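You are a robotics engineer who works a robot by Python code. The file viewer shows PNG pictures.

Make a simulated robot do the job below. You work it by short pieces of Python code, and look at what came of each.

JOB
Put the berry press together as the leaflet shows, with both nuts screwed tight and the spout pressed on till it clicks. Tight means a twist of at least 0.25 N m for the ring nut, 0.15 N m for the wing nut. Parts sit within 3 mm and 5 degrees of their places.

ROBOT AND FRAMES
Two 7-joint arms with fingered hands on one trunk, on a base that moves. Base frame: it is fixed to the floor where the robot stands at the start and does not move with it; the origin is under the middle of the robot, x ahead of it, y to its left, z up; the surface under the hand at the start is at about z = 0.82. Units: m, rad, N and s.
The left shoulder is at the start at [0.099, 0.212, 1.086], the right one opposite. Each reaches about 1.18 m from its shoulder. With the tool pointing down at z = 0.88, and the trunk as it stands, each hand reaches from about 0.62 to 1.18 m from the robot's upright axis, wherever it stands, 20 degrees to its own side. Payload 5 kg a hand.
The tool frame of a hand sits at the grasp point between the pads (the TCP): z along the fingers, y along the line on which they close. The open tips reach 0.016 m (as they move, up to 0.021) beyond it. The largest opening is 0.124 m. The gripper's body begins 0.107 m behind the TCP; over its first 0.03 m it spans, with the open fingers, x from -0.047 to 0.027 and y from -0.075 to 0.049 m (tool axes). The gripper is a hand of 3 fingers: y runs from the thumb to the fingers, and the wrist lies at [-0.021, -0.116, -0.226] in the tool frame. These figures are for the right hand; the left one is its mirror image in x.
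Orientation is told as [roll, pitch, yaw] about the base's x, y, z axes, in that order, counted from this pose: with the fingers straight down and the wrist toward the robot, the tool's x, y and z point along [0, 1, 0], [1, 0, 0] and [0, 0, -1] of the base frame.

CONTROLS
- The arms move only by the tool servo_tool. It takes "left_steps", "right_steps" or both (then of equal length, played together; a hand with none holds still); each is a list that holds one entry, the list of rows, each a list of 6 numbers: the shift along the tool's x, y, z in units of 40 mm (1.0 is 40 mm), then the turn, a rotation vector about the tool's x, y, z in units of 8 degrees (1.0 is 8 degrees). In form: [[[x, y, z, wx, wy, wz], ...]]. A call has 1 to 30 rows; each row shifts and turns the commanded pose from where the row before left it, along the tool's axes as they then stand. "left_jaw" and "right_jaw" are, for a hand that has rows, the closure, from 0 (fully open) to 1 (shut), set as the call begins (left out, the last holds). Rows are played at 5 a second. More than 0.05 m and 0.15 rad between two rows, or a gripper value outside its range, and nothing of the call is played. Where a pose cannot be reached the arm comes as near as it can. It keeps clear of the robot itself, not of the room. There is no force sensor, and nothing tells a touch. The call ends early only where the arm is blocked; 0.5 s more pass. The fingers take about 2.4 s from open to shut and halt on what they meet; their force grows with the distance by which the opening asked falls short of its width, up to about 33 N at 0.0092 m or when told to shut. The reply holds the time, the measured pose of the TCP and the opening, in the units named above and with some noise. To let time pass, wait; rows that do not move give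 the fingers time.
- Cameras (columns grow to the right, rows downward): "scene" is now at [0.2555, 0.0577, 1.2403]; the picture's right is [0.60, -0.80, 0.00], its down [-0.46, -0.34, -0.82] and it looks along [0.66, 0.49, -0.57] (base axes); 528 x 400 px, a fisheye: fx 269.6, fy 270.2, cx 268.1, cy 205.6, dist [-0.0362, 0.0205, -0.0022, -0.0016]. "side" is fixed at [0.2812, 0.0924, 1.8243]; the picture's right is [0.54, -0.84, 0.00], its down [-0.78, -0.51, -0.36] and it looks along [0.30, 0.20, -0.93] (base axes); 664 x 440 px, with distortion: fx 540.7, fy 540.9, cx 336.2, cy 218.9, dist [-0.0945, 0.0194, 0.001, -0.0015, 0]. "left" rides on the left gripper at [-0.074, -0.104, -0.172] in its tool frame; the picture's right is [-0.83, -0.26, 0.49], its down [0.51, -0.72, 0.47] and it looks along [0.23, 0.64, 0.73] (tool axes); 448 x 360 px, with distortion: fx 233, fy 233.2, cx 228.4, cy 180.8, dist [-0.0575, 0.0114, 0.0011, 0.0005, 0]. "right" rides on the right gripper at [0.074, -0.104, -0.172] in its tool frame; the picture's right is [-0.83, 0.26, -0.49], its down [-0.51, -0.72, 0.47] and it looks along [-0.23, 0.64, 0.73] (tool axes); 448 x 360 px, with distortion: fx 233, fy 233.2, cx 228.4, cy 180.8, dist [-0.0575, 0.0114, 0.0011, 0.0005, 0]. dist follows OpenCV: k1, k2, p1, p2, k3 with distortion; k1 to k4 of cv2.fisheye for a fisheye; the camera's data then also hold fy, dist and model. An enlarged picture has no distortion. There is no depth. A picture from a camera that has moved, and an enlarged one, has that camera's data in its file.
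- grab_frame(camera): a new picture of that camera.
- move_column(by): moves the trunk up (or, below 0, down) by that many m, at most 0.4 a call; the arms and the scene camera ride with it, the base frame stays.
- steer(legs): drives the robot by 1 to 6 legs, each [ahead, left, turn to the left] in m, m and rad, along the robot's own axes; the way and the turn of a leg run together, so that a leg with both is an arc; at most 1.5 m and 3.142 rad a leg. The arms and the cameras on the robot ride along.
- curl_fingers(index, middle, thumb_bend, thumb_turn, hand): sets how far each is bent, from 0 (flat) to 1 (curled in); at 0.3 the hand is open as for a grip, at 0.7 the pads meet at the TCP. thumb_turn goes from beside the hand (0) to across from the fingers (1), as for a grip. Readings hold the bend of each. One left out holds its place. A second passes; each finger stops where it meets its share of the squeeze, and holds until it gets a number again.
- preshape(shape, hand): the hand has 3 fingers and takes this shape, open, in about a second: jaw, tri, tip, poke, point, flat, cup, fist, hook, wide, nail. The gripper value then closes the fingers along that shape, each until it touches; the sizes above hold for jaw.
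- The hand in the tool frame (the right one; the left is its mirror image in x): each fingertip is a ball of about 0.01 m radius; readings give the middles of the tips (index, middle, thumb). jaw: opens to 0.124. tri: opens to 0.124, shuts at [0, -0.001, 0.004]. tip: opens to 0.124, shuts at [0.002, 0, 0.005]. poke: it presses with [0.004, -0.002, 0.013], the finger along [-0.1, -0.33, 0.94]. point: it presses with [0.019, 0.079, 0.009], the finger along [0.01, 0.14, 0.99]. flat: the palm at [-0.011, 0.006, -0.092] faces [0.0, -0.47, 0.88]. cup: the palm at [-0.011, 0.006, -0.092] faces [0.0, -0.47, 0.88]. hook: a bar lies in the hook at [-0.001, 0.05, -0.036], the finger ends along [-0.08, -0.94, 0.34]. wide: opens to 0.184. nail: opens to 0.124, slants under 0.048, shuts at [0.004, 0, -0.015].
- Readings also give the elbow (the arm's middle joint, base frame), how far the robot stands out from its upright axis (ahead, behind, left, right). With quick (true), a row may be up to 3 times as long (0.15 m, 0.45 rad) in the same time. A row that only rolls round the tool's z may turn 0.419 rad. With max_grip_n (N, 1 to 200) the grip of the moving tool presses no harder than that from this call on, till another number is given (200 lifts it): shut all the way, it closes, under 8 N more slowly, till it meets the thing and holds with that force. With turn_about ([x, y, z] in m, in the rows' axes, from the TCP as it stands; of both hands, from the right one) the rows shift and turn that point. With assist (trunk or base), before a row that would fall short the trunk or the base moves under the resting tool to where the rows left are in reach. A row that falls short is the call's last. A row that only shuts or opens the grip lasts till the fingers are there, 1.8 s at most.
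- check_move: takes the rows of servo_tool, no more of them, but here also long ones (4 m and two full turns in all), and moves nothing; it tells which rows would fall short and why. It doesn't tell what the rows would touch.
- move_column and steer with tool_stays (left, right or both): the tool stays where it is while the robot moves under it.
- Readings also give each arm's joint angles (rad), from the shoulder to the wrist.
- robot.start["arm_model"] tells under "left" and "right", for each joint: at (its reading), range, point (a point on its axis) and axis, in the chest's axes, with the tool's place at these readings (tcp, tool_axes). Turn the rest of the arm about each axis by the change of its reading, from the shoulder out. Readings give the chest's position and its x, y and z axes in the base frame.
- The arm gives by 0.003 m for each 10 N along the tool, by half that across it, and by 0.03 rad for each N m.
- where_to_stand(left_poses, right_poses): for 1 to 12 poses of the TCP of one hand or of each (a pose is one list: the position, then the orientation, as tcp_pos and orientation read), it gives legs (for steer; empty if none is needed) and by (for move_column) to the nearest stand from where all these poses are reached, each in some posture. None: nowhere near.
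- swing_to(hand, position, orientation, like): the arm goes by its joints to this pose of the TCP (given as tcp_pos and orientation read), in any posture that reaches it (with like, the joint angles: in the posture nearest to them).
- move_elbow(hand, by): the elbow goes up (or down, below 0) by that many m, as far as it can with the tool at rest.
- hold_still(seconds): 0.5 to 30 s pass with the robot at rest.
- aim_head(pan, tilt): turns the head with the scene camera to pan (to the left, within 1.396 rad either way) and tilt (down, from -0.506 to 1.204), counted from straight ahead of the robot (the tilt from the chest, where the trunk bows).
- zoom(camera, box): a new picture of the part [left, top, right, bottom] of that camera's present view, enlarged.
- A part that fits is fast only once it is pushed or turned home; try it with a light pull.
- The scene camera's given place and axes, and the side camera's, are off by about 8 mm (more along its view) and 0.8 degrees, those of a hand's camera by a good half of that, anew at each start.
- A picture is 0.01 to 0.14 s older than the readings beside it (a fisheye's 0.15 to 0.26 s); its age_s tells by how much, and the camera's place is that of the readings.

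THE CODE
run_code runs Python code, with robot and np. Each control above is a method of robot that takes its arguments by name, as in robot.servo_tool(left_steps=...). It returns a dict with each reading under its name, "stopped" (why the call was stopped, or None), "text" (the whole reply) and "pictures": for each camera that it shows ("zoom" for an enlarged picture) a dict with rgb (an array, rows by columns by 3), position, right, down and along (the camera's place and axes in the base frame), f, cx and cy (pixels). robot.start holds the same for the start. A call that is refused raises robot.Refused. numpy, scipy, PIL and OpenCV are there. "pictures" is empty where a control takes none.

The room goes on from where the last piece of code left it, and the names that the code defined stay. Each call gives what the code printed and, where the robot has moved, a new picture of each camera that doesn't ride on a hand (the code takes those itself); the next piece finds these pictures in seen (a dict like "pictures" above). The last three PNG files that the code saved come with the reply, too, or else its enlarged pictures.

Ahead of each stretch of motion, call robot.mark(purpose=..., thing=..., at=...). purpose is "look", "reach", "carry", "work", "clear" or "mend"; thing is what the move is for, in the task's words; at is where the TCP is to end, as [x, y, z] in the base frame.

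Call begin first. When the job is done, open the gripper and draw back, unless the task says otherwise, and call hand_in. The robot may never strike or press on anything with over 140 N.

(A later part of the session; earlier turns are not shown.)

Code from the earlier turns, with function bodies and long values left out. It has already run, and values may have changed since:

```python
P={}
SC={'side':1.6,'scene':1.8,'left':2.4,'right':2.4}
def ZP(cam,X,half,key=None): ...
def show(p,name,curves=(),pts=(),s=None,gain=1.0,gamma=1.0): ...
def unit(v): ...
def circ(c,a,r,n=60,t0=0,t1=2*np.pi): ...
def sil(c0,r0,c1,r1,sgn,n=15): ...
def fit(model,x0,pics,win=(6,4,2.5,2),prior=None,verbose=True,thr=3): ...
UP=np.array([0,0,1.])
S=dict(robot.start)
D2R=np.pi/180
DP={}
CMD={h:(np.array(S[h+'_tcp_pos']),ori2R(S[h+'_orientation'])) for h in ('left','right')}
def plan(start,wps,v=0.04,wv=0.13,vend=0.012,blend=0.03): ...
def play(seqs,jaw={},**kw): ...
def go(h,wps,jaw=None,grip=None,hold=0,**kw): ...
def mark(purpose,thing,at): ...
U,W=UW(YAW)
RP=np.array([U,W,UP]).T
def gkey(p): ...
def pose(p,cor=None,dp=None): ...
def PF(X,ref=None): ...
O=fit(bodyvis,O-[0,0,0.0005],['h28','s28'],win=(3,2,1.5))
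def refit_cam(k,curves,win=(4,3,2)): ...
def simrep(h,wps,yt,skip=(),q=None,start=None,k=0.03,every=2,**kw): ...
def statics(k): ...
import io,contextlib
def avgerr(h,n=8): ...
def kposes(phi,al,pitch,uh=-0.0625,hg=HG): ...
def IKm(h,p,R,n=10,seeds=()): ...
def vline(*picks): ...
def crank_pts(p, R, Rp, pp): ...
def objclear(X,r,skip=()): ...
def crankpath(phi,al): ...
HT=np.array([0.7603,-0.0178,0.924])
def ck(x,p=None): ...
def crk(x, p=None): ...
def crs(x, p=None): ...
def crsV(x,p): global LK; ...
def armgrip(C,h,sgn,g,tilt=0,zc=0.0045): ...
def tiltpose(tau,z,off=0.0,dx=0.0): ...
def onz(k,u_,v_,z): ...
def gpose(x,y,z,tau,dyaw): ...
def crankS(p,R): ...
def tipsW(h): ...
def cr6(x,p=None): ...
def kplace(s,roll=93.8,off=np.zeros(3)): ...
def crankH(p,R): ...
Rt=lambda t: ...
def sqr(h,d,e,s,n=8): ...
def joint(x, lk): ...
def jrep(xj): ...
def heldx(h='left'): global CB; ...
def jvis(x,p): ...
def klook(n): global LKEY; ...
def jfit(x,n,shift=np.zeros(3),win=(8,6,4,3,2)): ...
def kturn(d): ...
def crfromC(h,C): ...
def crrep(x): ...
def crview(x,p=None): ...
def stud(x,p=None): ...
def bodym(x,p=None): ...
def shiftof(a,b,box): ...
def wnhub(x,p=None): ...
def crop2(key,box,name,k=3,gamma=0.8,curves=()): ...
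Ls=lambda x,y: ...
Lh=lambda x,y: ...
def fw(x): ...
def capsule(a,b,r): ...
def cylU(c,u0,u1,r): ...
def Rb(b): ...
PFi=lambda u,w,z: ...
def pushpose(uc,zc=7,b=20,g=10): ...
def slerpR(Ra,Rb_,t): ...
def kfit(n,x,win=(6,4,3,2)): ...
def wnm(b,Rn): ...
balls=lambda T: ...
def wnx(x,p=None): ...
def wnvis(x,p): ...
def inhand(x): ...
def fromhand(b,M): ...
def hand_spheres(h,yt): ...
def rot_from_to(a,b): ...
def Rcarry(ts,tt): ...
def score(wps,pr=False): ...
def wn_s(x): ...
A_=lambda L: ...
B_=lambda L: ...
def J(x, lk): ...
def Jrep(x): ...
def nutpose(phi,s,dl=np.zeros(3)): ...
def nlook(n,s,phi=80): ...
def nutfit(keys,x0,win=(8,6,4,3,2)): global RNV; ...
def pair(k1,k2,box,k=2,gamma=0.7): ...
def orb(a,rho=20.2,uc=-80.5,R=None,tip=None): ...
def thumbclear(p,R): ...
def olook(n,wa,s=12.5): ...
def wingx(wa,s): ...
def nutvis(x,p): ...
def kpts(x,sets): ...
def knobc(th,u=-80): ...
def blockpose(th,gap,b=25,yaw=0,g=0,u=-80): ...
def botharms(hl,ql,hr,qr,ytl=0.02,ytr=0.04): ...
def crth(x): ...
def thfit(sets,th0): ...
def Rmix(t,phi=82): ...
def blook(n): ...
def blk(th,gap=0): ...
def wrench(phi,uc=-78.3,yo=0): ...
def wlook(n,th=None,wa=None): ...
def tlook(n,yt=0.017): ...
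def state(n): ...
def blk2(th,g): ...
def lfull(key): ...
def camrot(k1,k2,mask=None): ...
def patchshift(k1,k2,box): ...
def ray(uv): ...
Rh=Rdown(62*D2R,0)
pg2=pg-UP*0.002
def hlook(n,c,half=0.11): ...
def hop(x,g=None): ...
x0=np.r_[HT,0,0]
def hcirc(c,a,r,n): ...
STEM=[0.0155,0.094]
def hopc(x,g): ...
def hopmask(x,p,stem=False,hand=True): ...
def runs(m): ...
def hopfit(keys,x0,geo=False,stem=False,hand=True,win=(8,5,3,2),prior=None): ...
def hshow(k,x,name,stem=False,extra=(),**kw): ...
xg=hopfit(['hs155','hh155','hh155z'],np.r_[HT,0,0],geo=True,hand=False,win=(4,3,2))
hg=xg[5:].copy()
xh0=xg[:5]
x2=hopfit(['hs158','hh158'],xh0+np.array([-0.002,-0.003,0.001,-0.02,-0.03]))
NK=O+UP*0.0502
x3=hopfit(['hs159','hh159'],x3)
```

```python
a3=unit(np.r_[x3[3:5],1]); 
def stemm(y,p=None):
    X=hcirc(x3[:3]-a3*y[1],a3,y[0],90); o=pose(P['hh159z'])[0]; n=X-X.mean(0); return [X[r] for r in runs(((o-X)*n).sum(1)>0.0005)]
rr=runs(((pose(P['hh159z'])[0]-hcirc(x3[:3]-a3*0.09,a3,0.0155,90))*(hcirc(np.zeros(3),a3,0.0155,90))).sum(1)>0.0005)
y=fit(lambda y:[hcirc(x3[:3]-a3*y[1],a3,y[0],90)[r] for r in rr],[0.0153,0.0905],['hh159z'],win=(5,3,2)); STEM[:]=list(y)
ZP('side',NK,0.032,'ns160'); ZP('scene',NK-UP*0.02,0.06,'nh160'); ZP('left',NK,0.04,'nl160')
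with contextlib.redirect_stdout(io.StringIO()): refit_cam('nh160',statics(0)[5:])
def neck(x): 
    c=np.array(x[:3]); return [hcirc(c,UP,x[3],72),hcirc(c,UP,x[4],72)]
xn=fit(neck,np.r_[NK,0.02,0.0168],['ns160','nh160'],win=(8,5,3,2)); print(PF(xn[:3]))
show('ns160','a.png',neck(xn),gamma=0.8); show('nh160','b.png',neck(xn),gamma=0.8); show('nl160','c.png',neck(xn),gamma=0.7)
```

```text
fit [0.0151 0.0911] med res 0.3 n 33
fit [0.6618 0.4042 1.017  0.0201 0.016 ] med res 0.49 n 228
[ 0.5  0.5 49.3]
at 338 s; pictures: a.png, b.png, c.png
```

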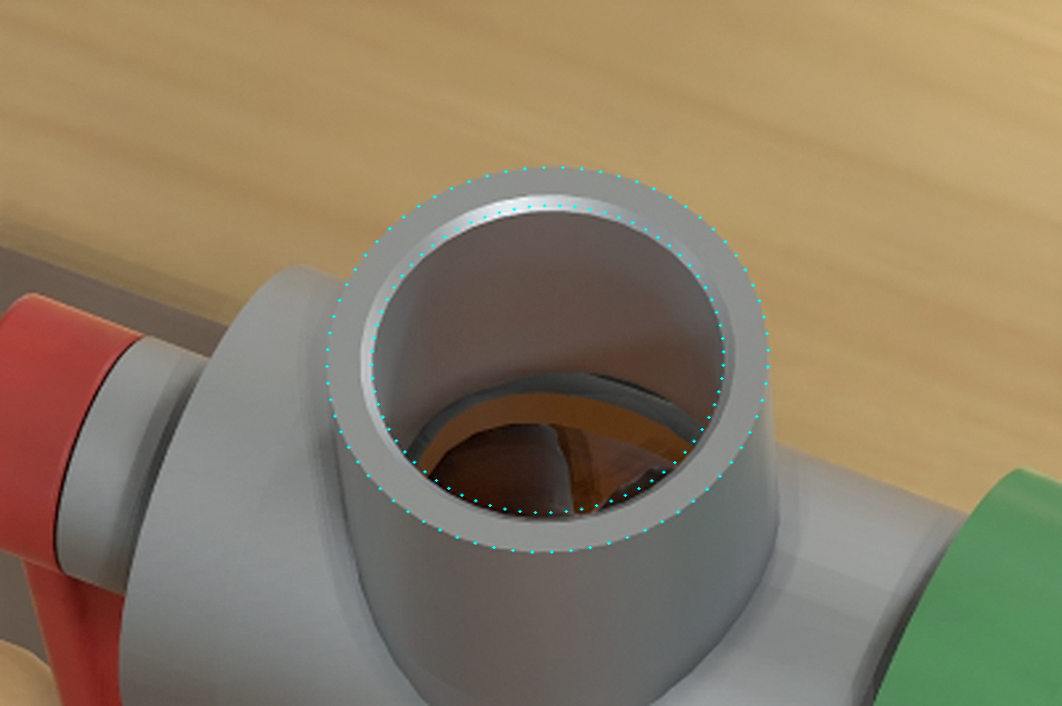

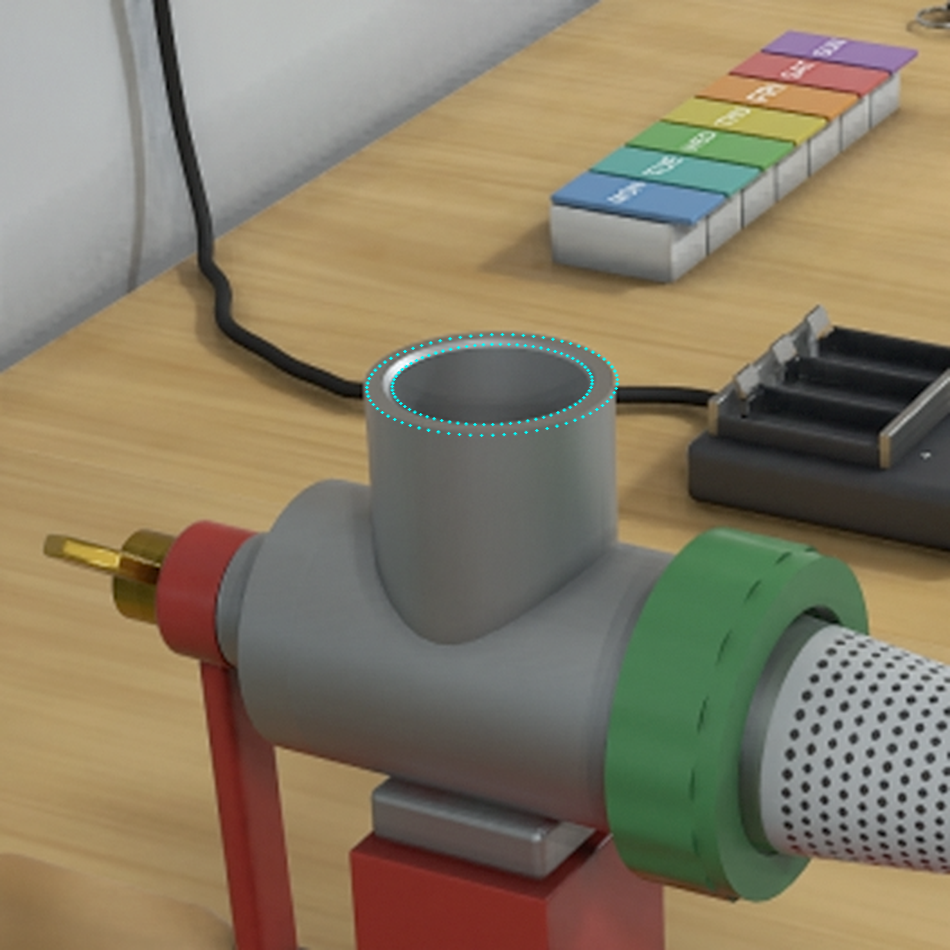

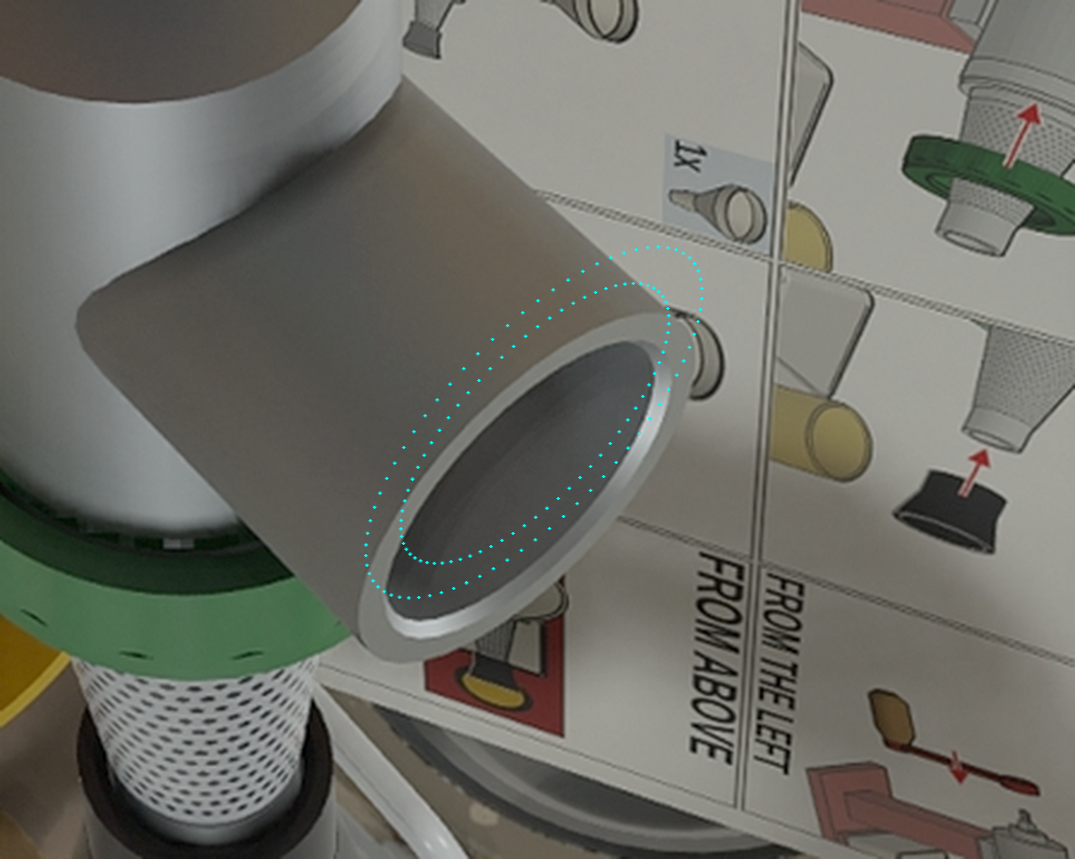

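```python
NK=xn[:3].copy()
def hopin(x):
    pC,RC=CMD['right']; return RC.T@(x[:3]-pC),RC.T@unit(np.r_[x[3:5],1])
hc,ha=hopin(x3); print(hc,ha)
def hoppose(gap,off=np.zeros(3),ax=UP):
    R=rot_from_to(CMD['right'][1]@ha,ax)@CMD['right'][1]; top=NK+off+ax*(STEM[1]+gap/1000); return top-R@hc,R
pe_,Re_=hoppose(11); p0,R0r=CMD['right']
wps=[(p0+UP*0.06-U*0.03,R0r),(pe_+U*0.22+UP*0.005,slerpR(R0r,Re_,0.6)),(pe_+U*0.07+UP*0.022,Re_),(pe_+UP*0.018,Re_),(pe_,Re_)]
q=simrep('right',wps,0.067,skip=('hopper',),every=2,v=0.035,blend=0.02,vend=0.006)
sq=plan(CMD['right'],wps,v=0.035,blend=0.02,vend=0.006); worst=[]
for p,R in sq:
    t=p+R@hc; a=R@ha; X=np.r_[hcirc(t-a*STEM[1],a,0.0155,16),hcirc(t-a*0.015,a,0.058,24)]
    worst.append(objclear(X,0,('hopper',))[0])
print(worst); print(botharms(CMD['left'],np.array(S['left_joint angles']),sq[-1],q,0.03,0.07))
```

```text
[-0.0035  0.0003 -0.0043] [ 0.0166  0.0267 -0.9995]
0 [423.9  14.3   8.6] e0.000 m0.42 elb [ 0.47 -0.49  1.22] [(110, 'leaflet', 'mid2'), (130, 'mat', 'thumb3')]
2 [385.2  12.7  59.8] e0.000 m0.37 elb [ 0.48 -0.46  1.25] [(137, 'leaflet', 'mid2'), (153, 'spoutf', 'idx2')]
4 [327.2   7.4  91.9] e0.000 m0.34 elb [ 0.49 -0.42  1.27] [(113, 'spoutf', 'idx2'), (144, 'screen', 'idx2')]
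6 [269.1   2.1 124. ] e0.000 m0.31 elb [ 0.5  -0.38  1.29] [(102, 'spoutf', 'idx2'), (124, 'screen', 'idx2')]
8 [209.4  -2.3 152.5] e0.000 m0.29 elb [ 0.51 -0.33  1.31] [(122, 'spoutf', 'idx2'), (131, 'screen', 'idx2')]
10 [143.3  -2.5 160.6] e0.000 m0.28 elb [ 0.52 -0.28  1.31] [(119, 'neck', 'idx2'), (131, 'spoutf', 'thumb3')]
12 [ 77.2  -2.5 167.8] e0.000 m0.28 elb [ 0.52 -0.22  1.32] [(106, 'neck', 'idx2'), (134, 'barrel', 'idx2')]
14 [ 15.6  -2.5 166. ] e0.000 m0.29 elb [ 0.52 -0.16  1.31] [(108, 'neck', 'idx2'), (132, 'barrel', 'thumb3')]
16 [ -1.6  -2.5 147.1] e0.000 m0.31 elb [ 0.52 -0.14  1.3 ] [(91, 'neck', 'thumb3'), (113, 'barrel', 'thumb3')]
[59, 88, 110, 126, 116, 103, 86, 64, 52, 50, 54, 58, 54, 33, 29, 20, 10]
(149, 'thumb3', 'idx2')
at 338 s; pictures: none, as the robot has not moved
```

```python
mark('carry','hopper',hoppose(-15)[0])
go('right',wps,v=0.035,blend=0.02,vend=0.006,hold=3)
print(S['right_fingertips'],S['right_gripper_width'])
def nlook(n):
    ZP('scene',NK+UP*0.04,0.10,'hh%d'%n); ZP('side',NK+UP*0.06,0.09,'hs%d'%n); ZP('scene',NK+UP*0.005,0.045,'nh%d'%n); ZP('left',NK+UP*0.012,0.045,'nl%d'%n); ZP('right',NK+UP*0.06,0.09,'r%d'%n)
    with contextlib.redirect_stdout(io.StringIO()): refit_cam('hh%d'%n,statics(0)[5:]); refit_cam('nh%d'%n,statics(0)[5:])
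nlook(161)
pC,RC=CMD['right']; a=RC@ha; x4=np.r_[pC+RC@hc,a[:2]/a[2]]
hshow('hh161',x4,'a.png',stem=True,extra=neck(xn),gamma=0.8); hshow('hs161',x4,'b.png',stem=True,extra=neck(xn)); show('nl161','c.png',gamma=0.7)
```

```text
right t 341.8 tcp [0.6569 0.4079 1.1156] err mm [-1.6  2.2  0.8] rot deg [-0.03  0.04  0.18] w 0.11 q [2.646, -0.072, -1.569, 1.337, 1.775, -1.007, 0.407] elbow [0.5297, -0.1395, 1.2935] chest [0.0821, -0.0001, 1.0989] [-0.0034, -0.0049, 0.0] stopped None
[[0.0076, 0.0644, 0.0067], [-0.0167, 0.0598, 0.0052], [-0.0007, -0.0687, 0.0036]] 0.11
at 342 s; pictures: scene, side, a.png, b.png, c.png
```

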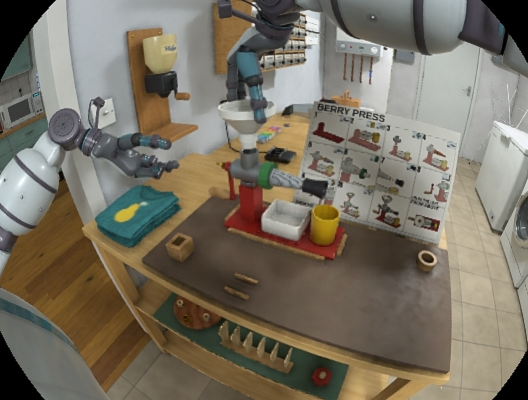

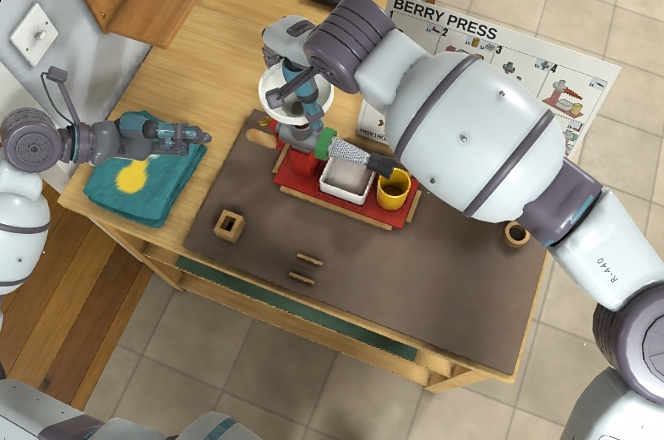

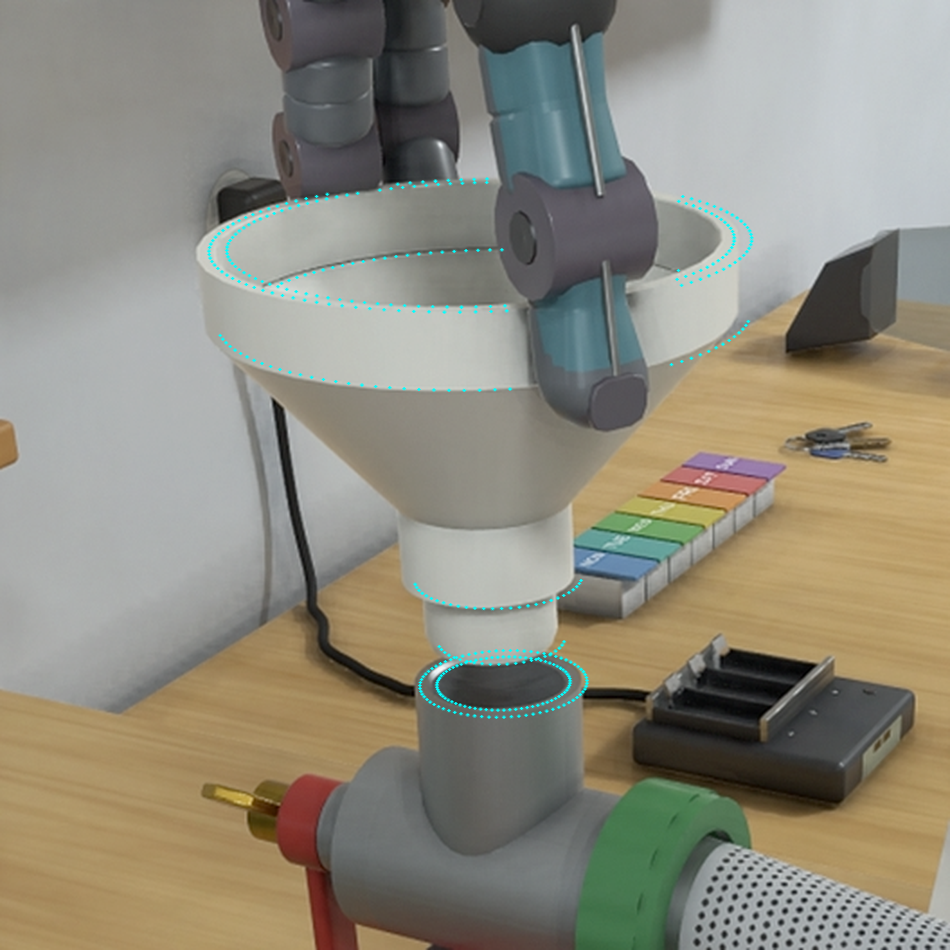

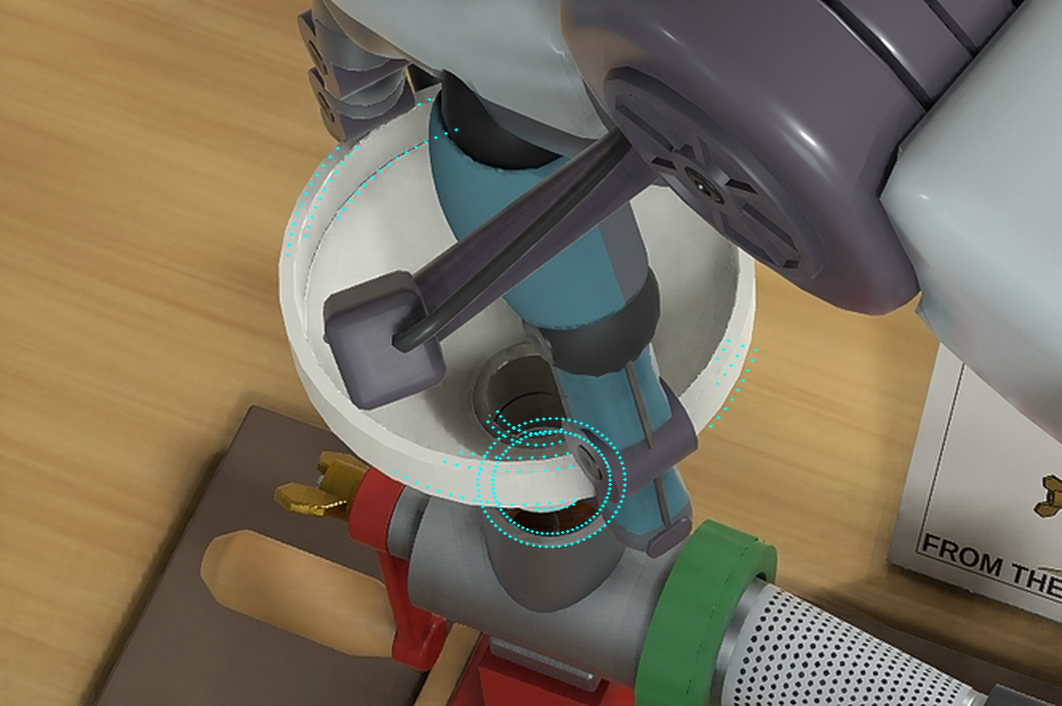

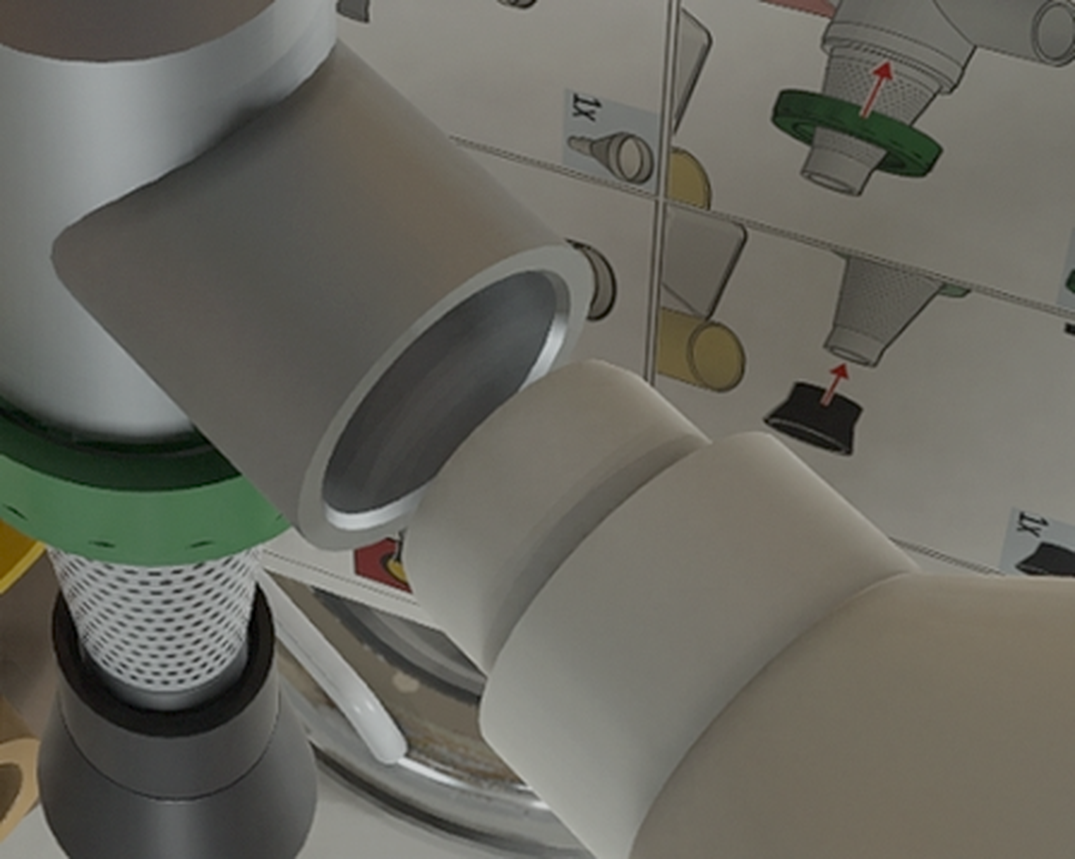

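```python
show('nh161','a.png',neck(xn),gamma=0.8); show('r161','b.png',neck(xn),gamma=0.8)
```

```text
at 342 s; pictures: a.png, b.png
```

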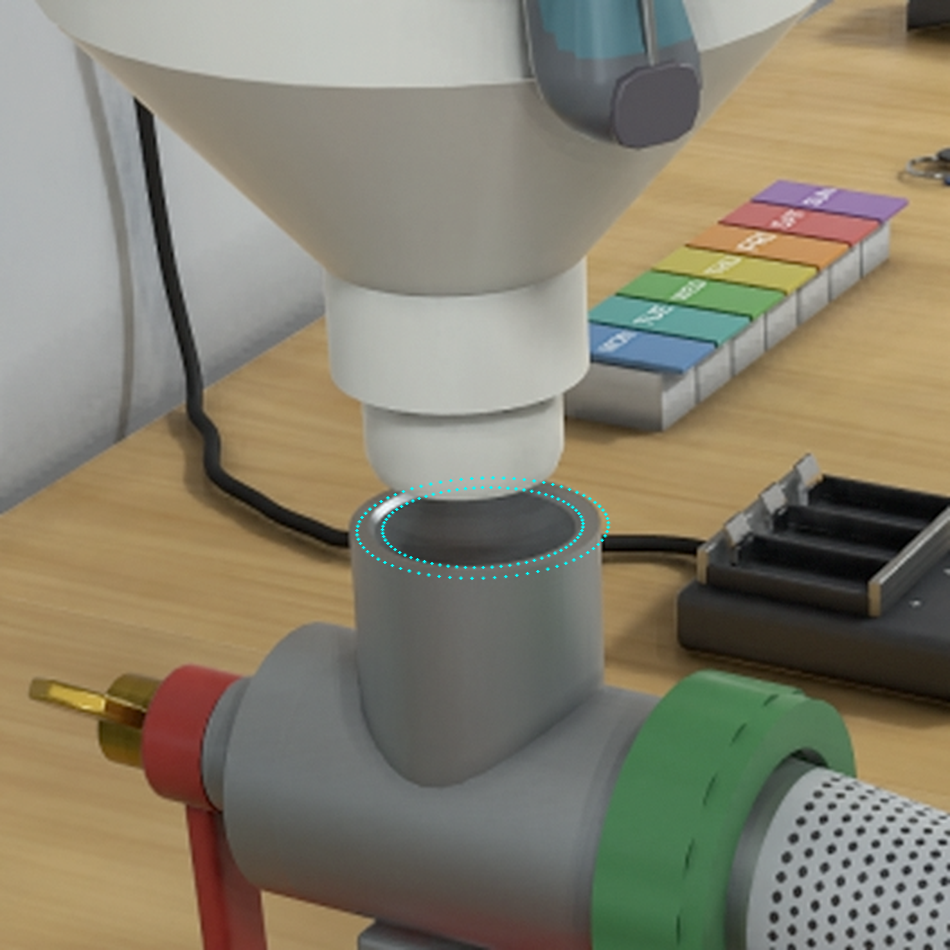

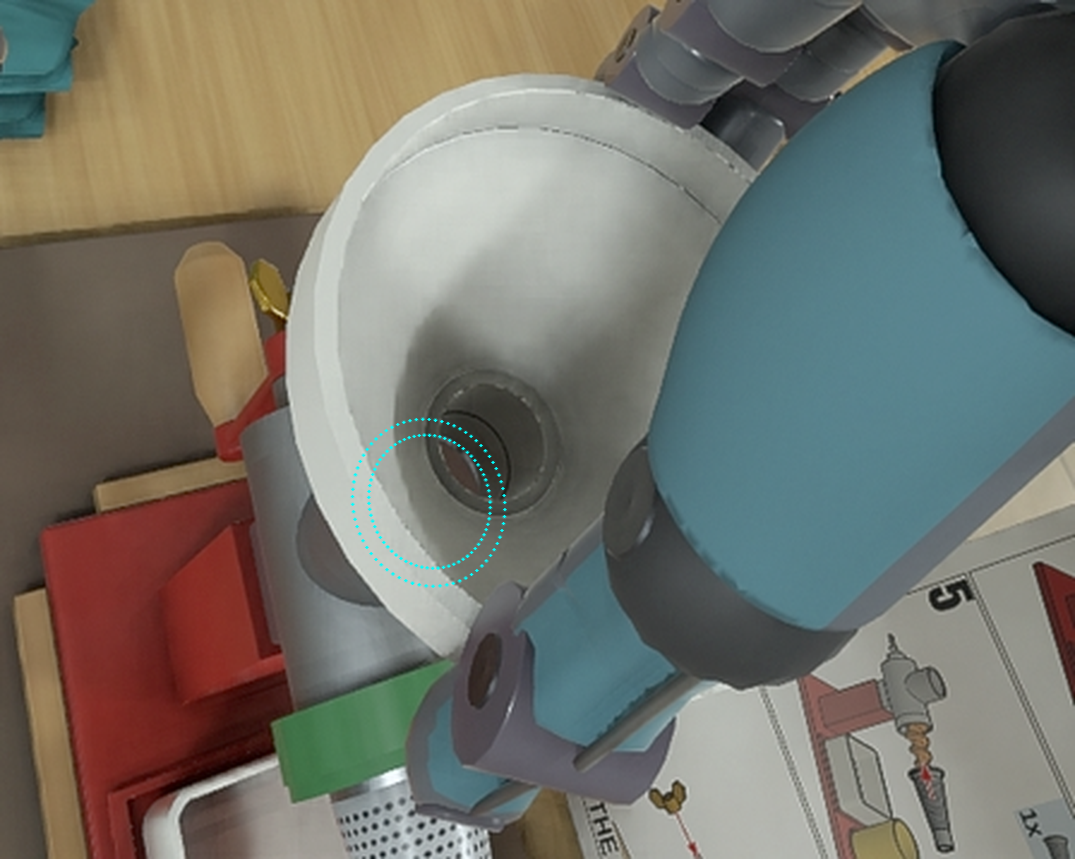

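```python
def aimcam(k,X,uv):
    p=P[k]; s=SC[p['cam']]; o,R=pose(p); a=unit((X-o)@R); px=(np.array(uv)+0.5)/s-0.5; b=unit(np.r_[(px[0]-p['cx'])/p['f'],(px[1]-p['cy'])/p['f'],1])
    d=DP.get(gkey(p),np.zeros(6)).copy(); d[3:]+=np.cross(b,a); DP[gkey(p)]=d
aimcam('nl161',NK,(446,396)); aimcam('nh161',NK,(476,530))
def near(X,o,lo=0.05):
    n=X-X.mean(0); n/=np.linalg.norm(n,axis=1)[:,None]; d=o-X; d/=np.linalg.norm(d,axis=1)[:,None]; return (n*d).sum(1)>lo
def joint(keys,x0,an0=(0.,0.),stem=True,win=(6,4,3,2)):
    D0={k:DP.get(gkey(P[k]),np.zeros(6)).copy() for k in keys}; cams=[k for k in keys if P[k]['cam']!='side']; gs=[]
    for k in cams:
        if gkey(P[k]) not in [gkey(P[j]) for j in gs]: gs.append(k)
    def curves(x,p):
        c=x[:3]; a=unit(np.r_[x[3:5],1]); an=unit(np.r_[x[5:7],1]); o=pose(p)[0]; key=id(p)
        C=[hcirc(NK,an,0.0201,72),hcirc(c-a*hg[9],a,0.020,72),hcirc(c-a*0.058,a,0.020,72)]
        if key not in MK: MK[key]=[runs(near(X,o,-0.15 if i==0 and stem else 0.05)) for i,X in enumerate(C)]; MK[key].append([runs(m) for m in hopmask(x[:5],p)][:6])
        out=[X[r] for X,rr in zip(C,MK[key]) for r in rr] if p['cam']!='side' else []
        if p['cam']!='side':
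            for sg in(1,-1):
                out+=[sil(NK-an*0.002,0.0201,NK-an*0.022,0.0201,sg,20)(o),sil(c-a*0.060,0.020,c-a*0.074,0.020,sg,14)(o),sil(c-a*0.018,0.0557,c-a*0.055,0.0227,sg,25)(o)]
                if stem: out+=[sil(c-a*0.080,0.0155,c-a*0.087,0.0155,sg,10)(o)]
        if p['cam']!='left': out+=[X[r] for X,rr in zip(hopc(x[:5],hg),MK[key][3]) for r in rr]
        return out
    MK={}
    def model(x,p):
        for i,k in enumerate(gs): DP[gkey(P[k])]=D0[k]+x[7+6*i:13+6*i]
        return curves(x,p)
    pri=[.003]*3+[.03]*2+[.02]*2
    for k in gs: pri+=[.0004]*3+[.002,.002,.0005] if P[k]['cam']=='scene' else [.001]*3+[.004]*3
    x=fit(model,np.r_[x0,an0,np.zeros(6*len(gs))],keys,win=win,prior=pri,verbose=False); model(x,P[keys[0]])
    a=unit(np.r_[x[3:5],1]); an=unit(np.r_[x[5:7],1])
    print('stem end rel. neck',PF(x[:3]-a*STEM[1],NK),'collar rel. neck',PF(x[:3]-a*hg[9],NK),'hopper tilt',np.round((a@RP)[:2]/D2R,2),'neck tilt',np.round((an@RP)[:2]/D2R,2))
    return x,lambda k:curves(x,P[k])
x4b=x4+np.r_[-0.0012,0.0018,0,0,0]
xj,cv=joint(['nh161','hh161','nl161','hs161'],x4b)
show('nh161','a.png',cv('nh161'),gamma=0.8); show('nl161','b.png',cv('nl161'),gamma=0.7); show('hh161','c.png',cv('hh161'),gamma=0.8)
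```

```text
stem end rel. neck [-0.7 -1.1 10.6] collar rel. neck [-0.8 -1.2 25.9] hopper tilt [-0.62 -0.14] neck tilt [0.34 0.15]
at 342 s; pictures: a.png, b.png, c.png
```

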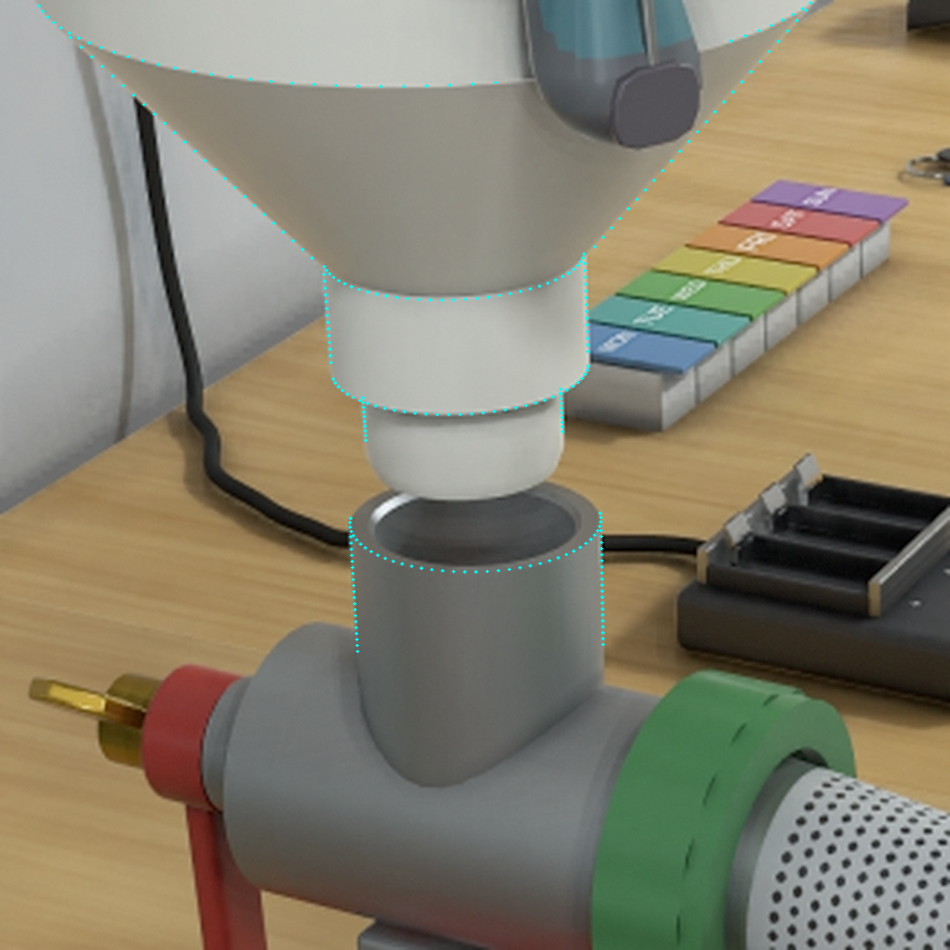

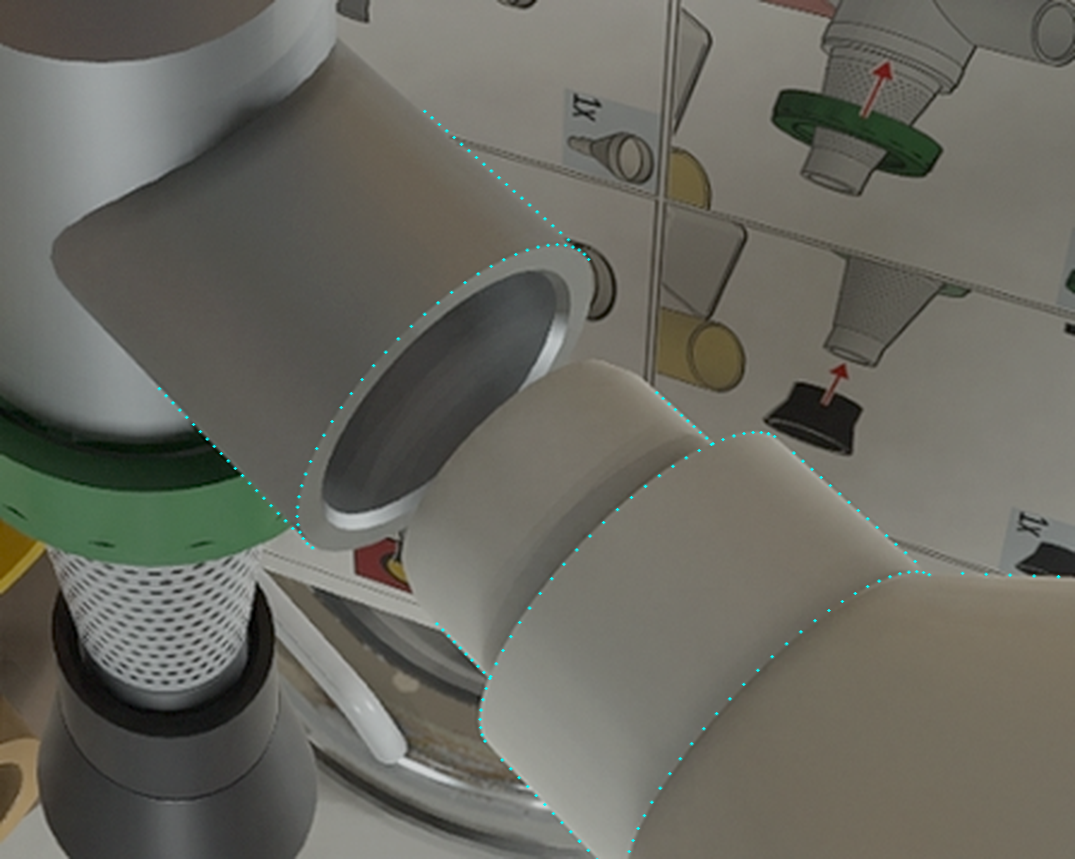

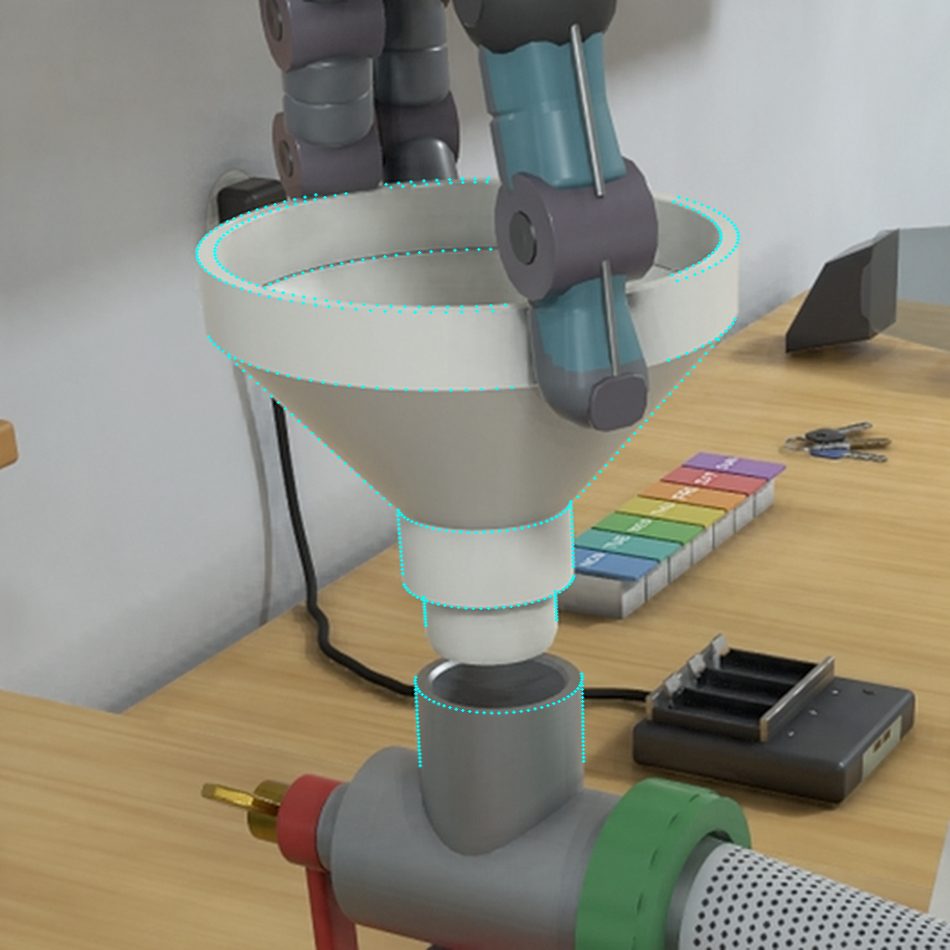

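```python
hc,ha=hopin(xj[:5]); an=unit(np.r_[xj[5:7],1])
gaps=[8,5,2.5,0,-3,-6,-9,-12,-14,-15.3,-16,-16,-16,-16]
p0,R0r=CMD['right']; sq=[]
for i,g_ in enumerate(gaps):
    p,R=hoppose(g_,ax=an); 
    if i==0: p=p+0.5*((p0-p)-UP*((p0-p)@UP)); R=slerpR(R0r,R,0.5)
    sq.append((p,R))
play({'right':sq})
print(S['right_fingertips'],S['right_gripper_width']); avgerr('right',1)
nlook(162)
show('nh162','a.png',gamma=0.8); show('nl162','b.png',gamma=0.7); show('hh162','c.png',gamma=0.8)
```

```text
right t 344.7 tcp [0.6594 0.4054 1.09  ] err mm [-1.   1.3  1.7] rot deg [-0.08  0.04  0.09] w 0.1104 q [2.611, -0.056, -1.581, 1.37, 1.744, -0.974, 0.428] elbow [0.5369, -0.1496, 1.2742] chest [0.0821, -0.0004, 1.0989] [-0.0034, -0.0049, 0.0] stopped None
[[0.0076, 0.0644, 0.0067], [-0.0167, 0.0598, 0.0052], [-0.0011, -0.07, 0.0035]] 0.1104
err in press frame mm/deg [-2.54  0.55  2.09  0.07  0.14  0.2 ] sd [0. 0. 0. 0. 0. 0.]
at 345 s; pictures: scene, side, a.png, b.png, c.png
```

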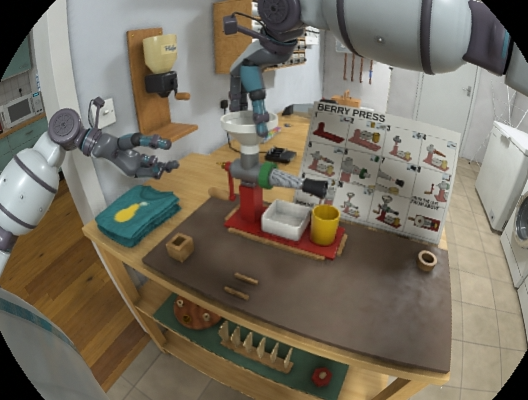

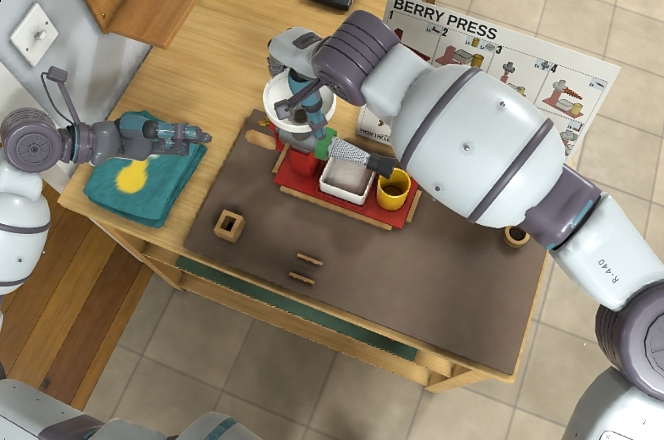

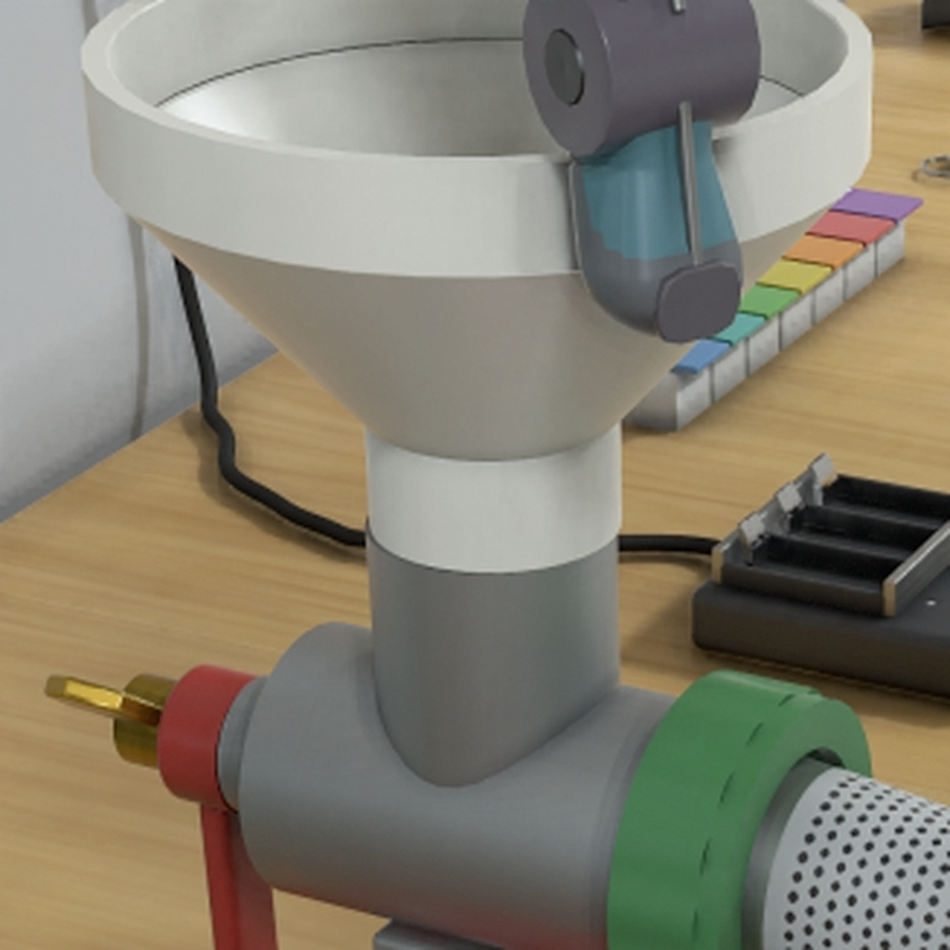

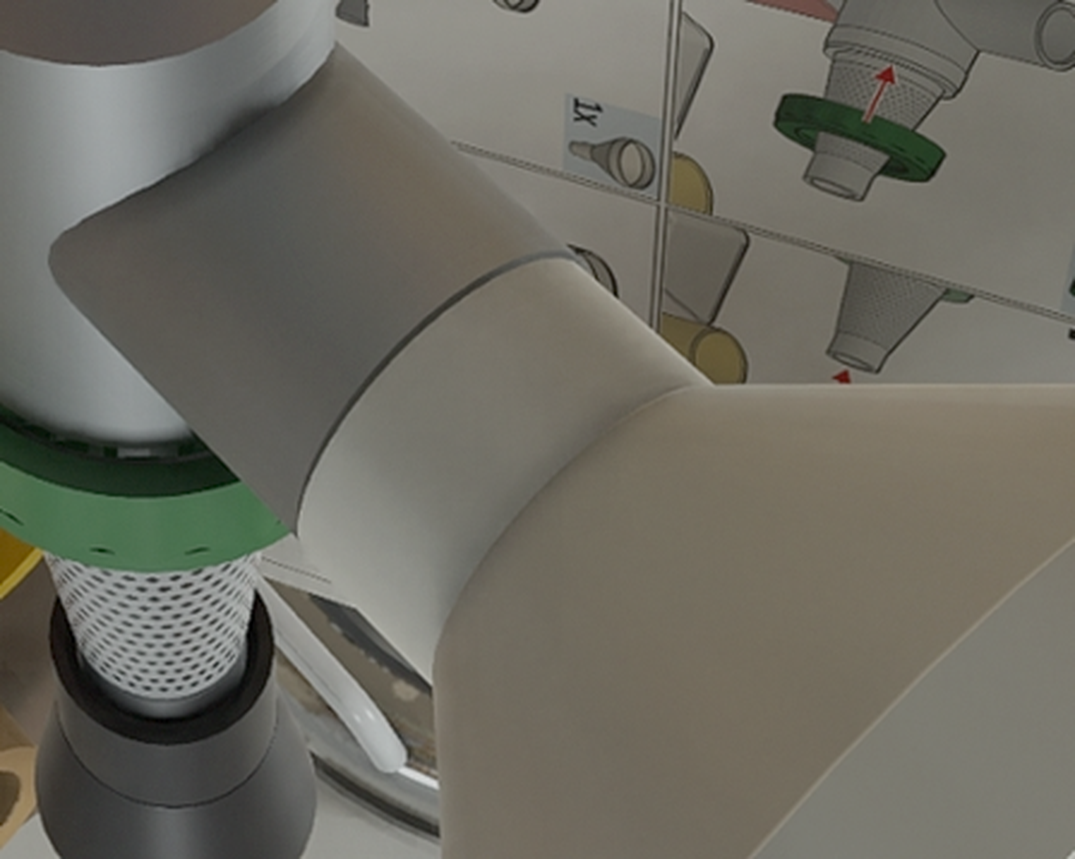

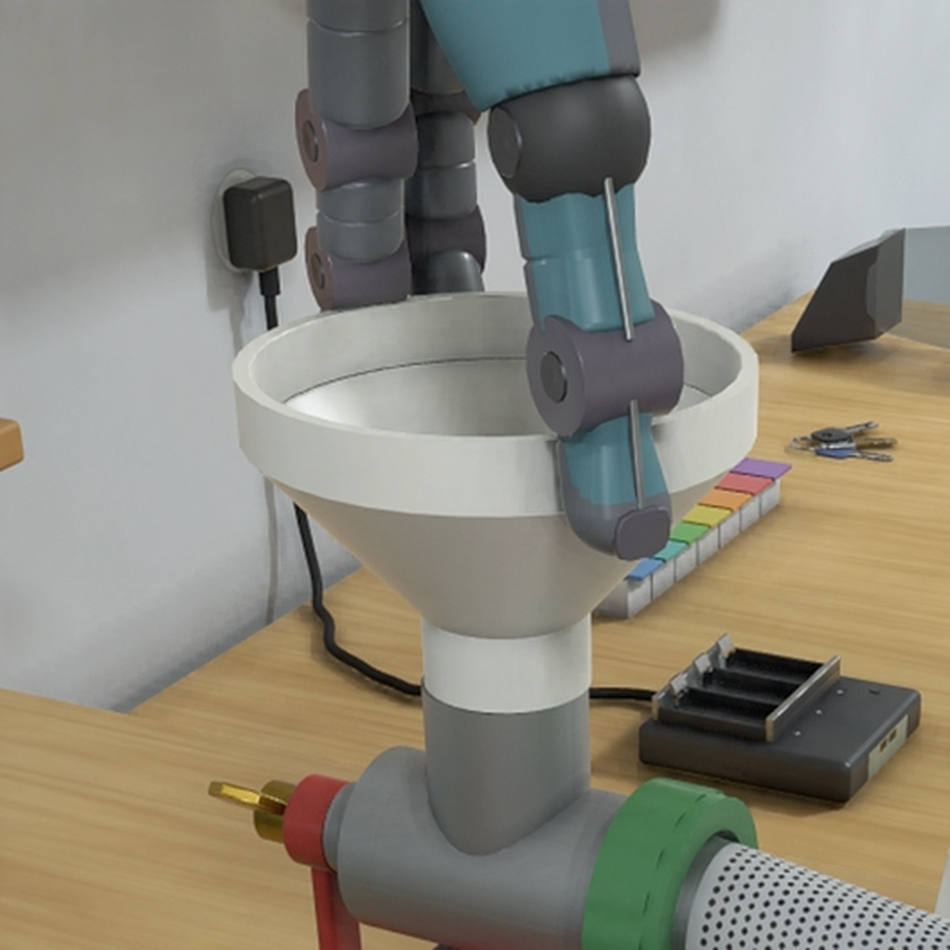

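```python
p0,R0r=CMD['right']
wps=[(p0+UP*0.055,R0r),(p0+UP*0.06+U*0.08-W*0.015,R0r),(p0+UP*0.04+U*0.20-W*0.04,R0r)]
q=simrep('right',wps,0.085,skip=('hopper',),every=2,blend=0.015)
sq=plan(CMD['right'],wps,blend=0.015); top=NK+UP*0.076; sp,lab=hand_spheres('right',0.083); dm=[]
for p,R in sq:
    X=p+sp[:,:3]@R.T-top; rr_=np.hypot(X[:,0],X[:,1])-0.0583; d=np.hypot(np.maximum(rr_,0),np.maximum(X[:,2],0))-sp[:,3]; dm.append(round(d.min()*1000))
print(dm)
if min(dm[1:])>=4:
    mark('clear','hopper',wps[-1][0])
    play({'right':[CMD['right']]*4+sq+[sq[-1]]*3},{'right':0.15})
    ZP('scene',PFi(50,0,0),0.20,'fin_h'); ZP('side',PFi(50,0,0),0.16,'fin_s'); ZP('left',NK+UP*0.0,0.09,'fin_l')
    show('fin_h','a.png',gamma=0.85); show('fin_s','b.png',gamma=0.85); show('fin_l','c.png',gamma=0.7)
```

```text
0 [  0.4  -0.9 142.7] e0.000 m0.34 elb [ 0.53 -0.15  1.29] [(96, 'neck', 'thumb3'), (112, 'barrel', 'thumb3')]
2 [ 47.2  -9.7 178.5] e0.000 m0.33 elb [ 0.53 -0.19  1.3 ] [(119, 'neck', 'idx2'), (147, 'barrel', 'idx2')]
4 [124.  -25.  173.3] e0.000 m0.35 elb [ 0.53 -0.27  1.29] [(117, 'neck', 'idx2'), (140, 'barrel', 'idx2')]
6 [184.3 -37.5 163.3] e0.000 m0.37 elb [ 0.52 -0.33  1.28] [(133, 'spoutf', 'idx2'), (135, 'neck', 'idx2')]
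7 [200.4 -40.9 160.6] e0.000 m0.38 elb [ 0.52 -0.35  1.27] [(129, 'spoutf', 'idx2'), (138, 'screen', 'idx2')]
[15, 41, 41, 42, 36, 41, 56, 69]
right t 349.2 tcp [0.6577 0.2001 1.1321] err mm [-1.  -0.   3.8] rot deg [-0.08  0.04  0.09] w 0.1575 q [2.637, 0.356, -1.531, 1.714, 1.81, -1.042, 0.361] elbow [0.5158, -0.3467, 1.281] chest [0.0835, -0.0006, 1.0983] [-0.0034, -0.0049, 0.0] stopped None
at 349 s; pictures: scene, side, a.png, b.png, c.png
```

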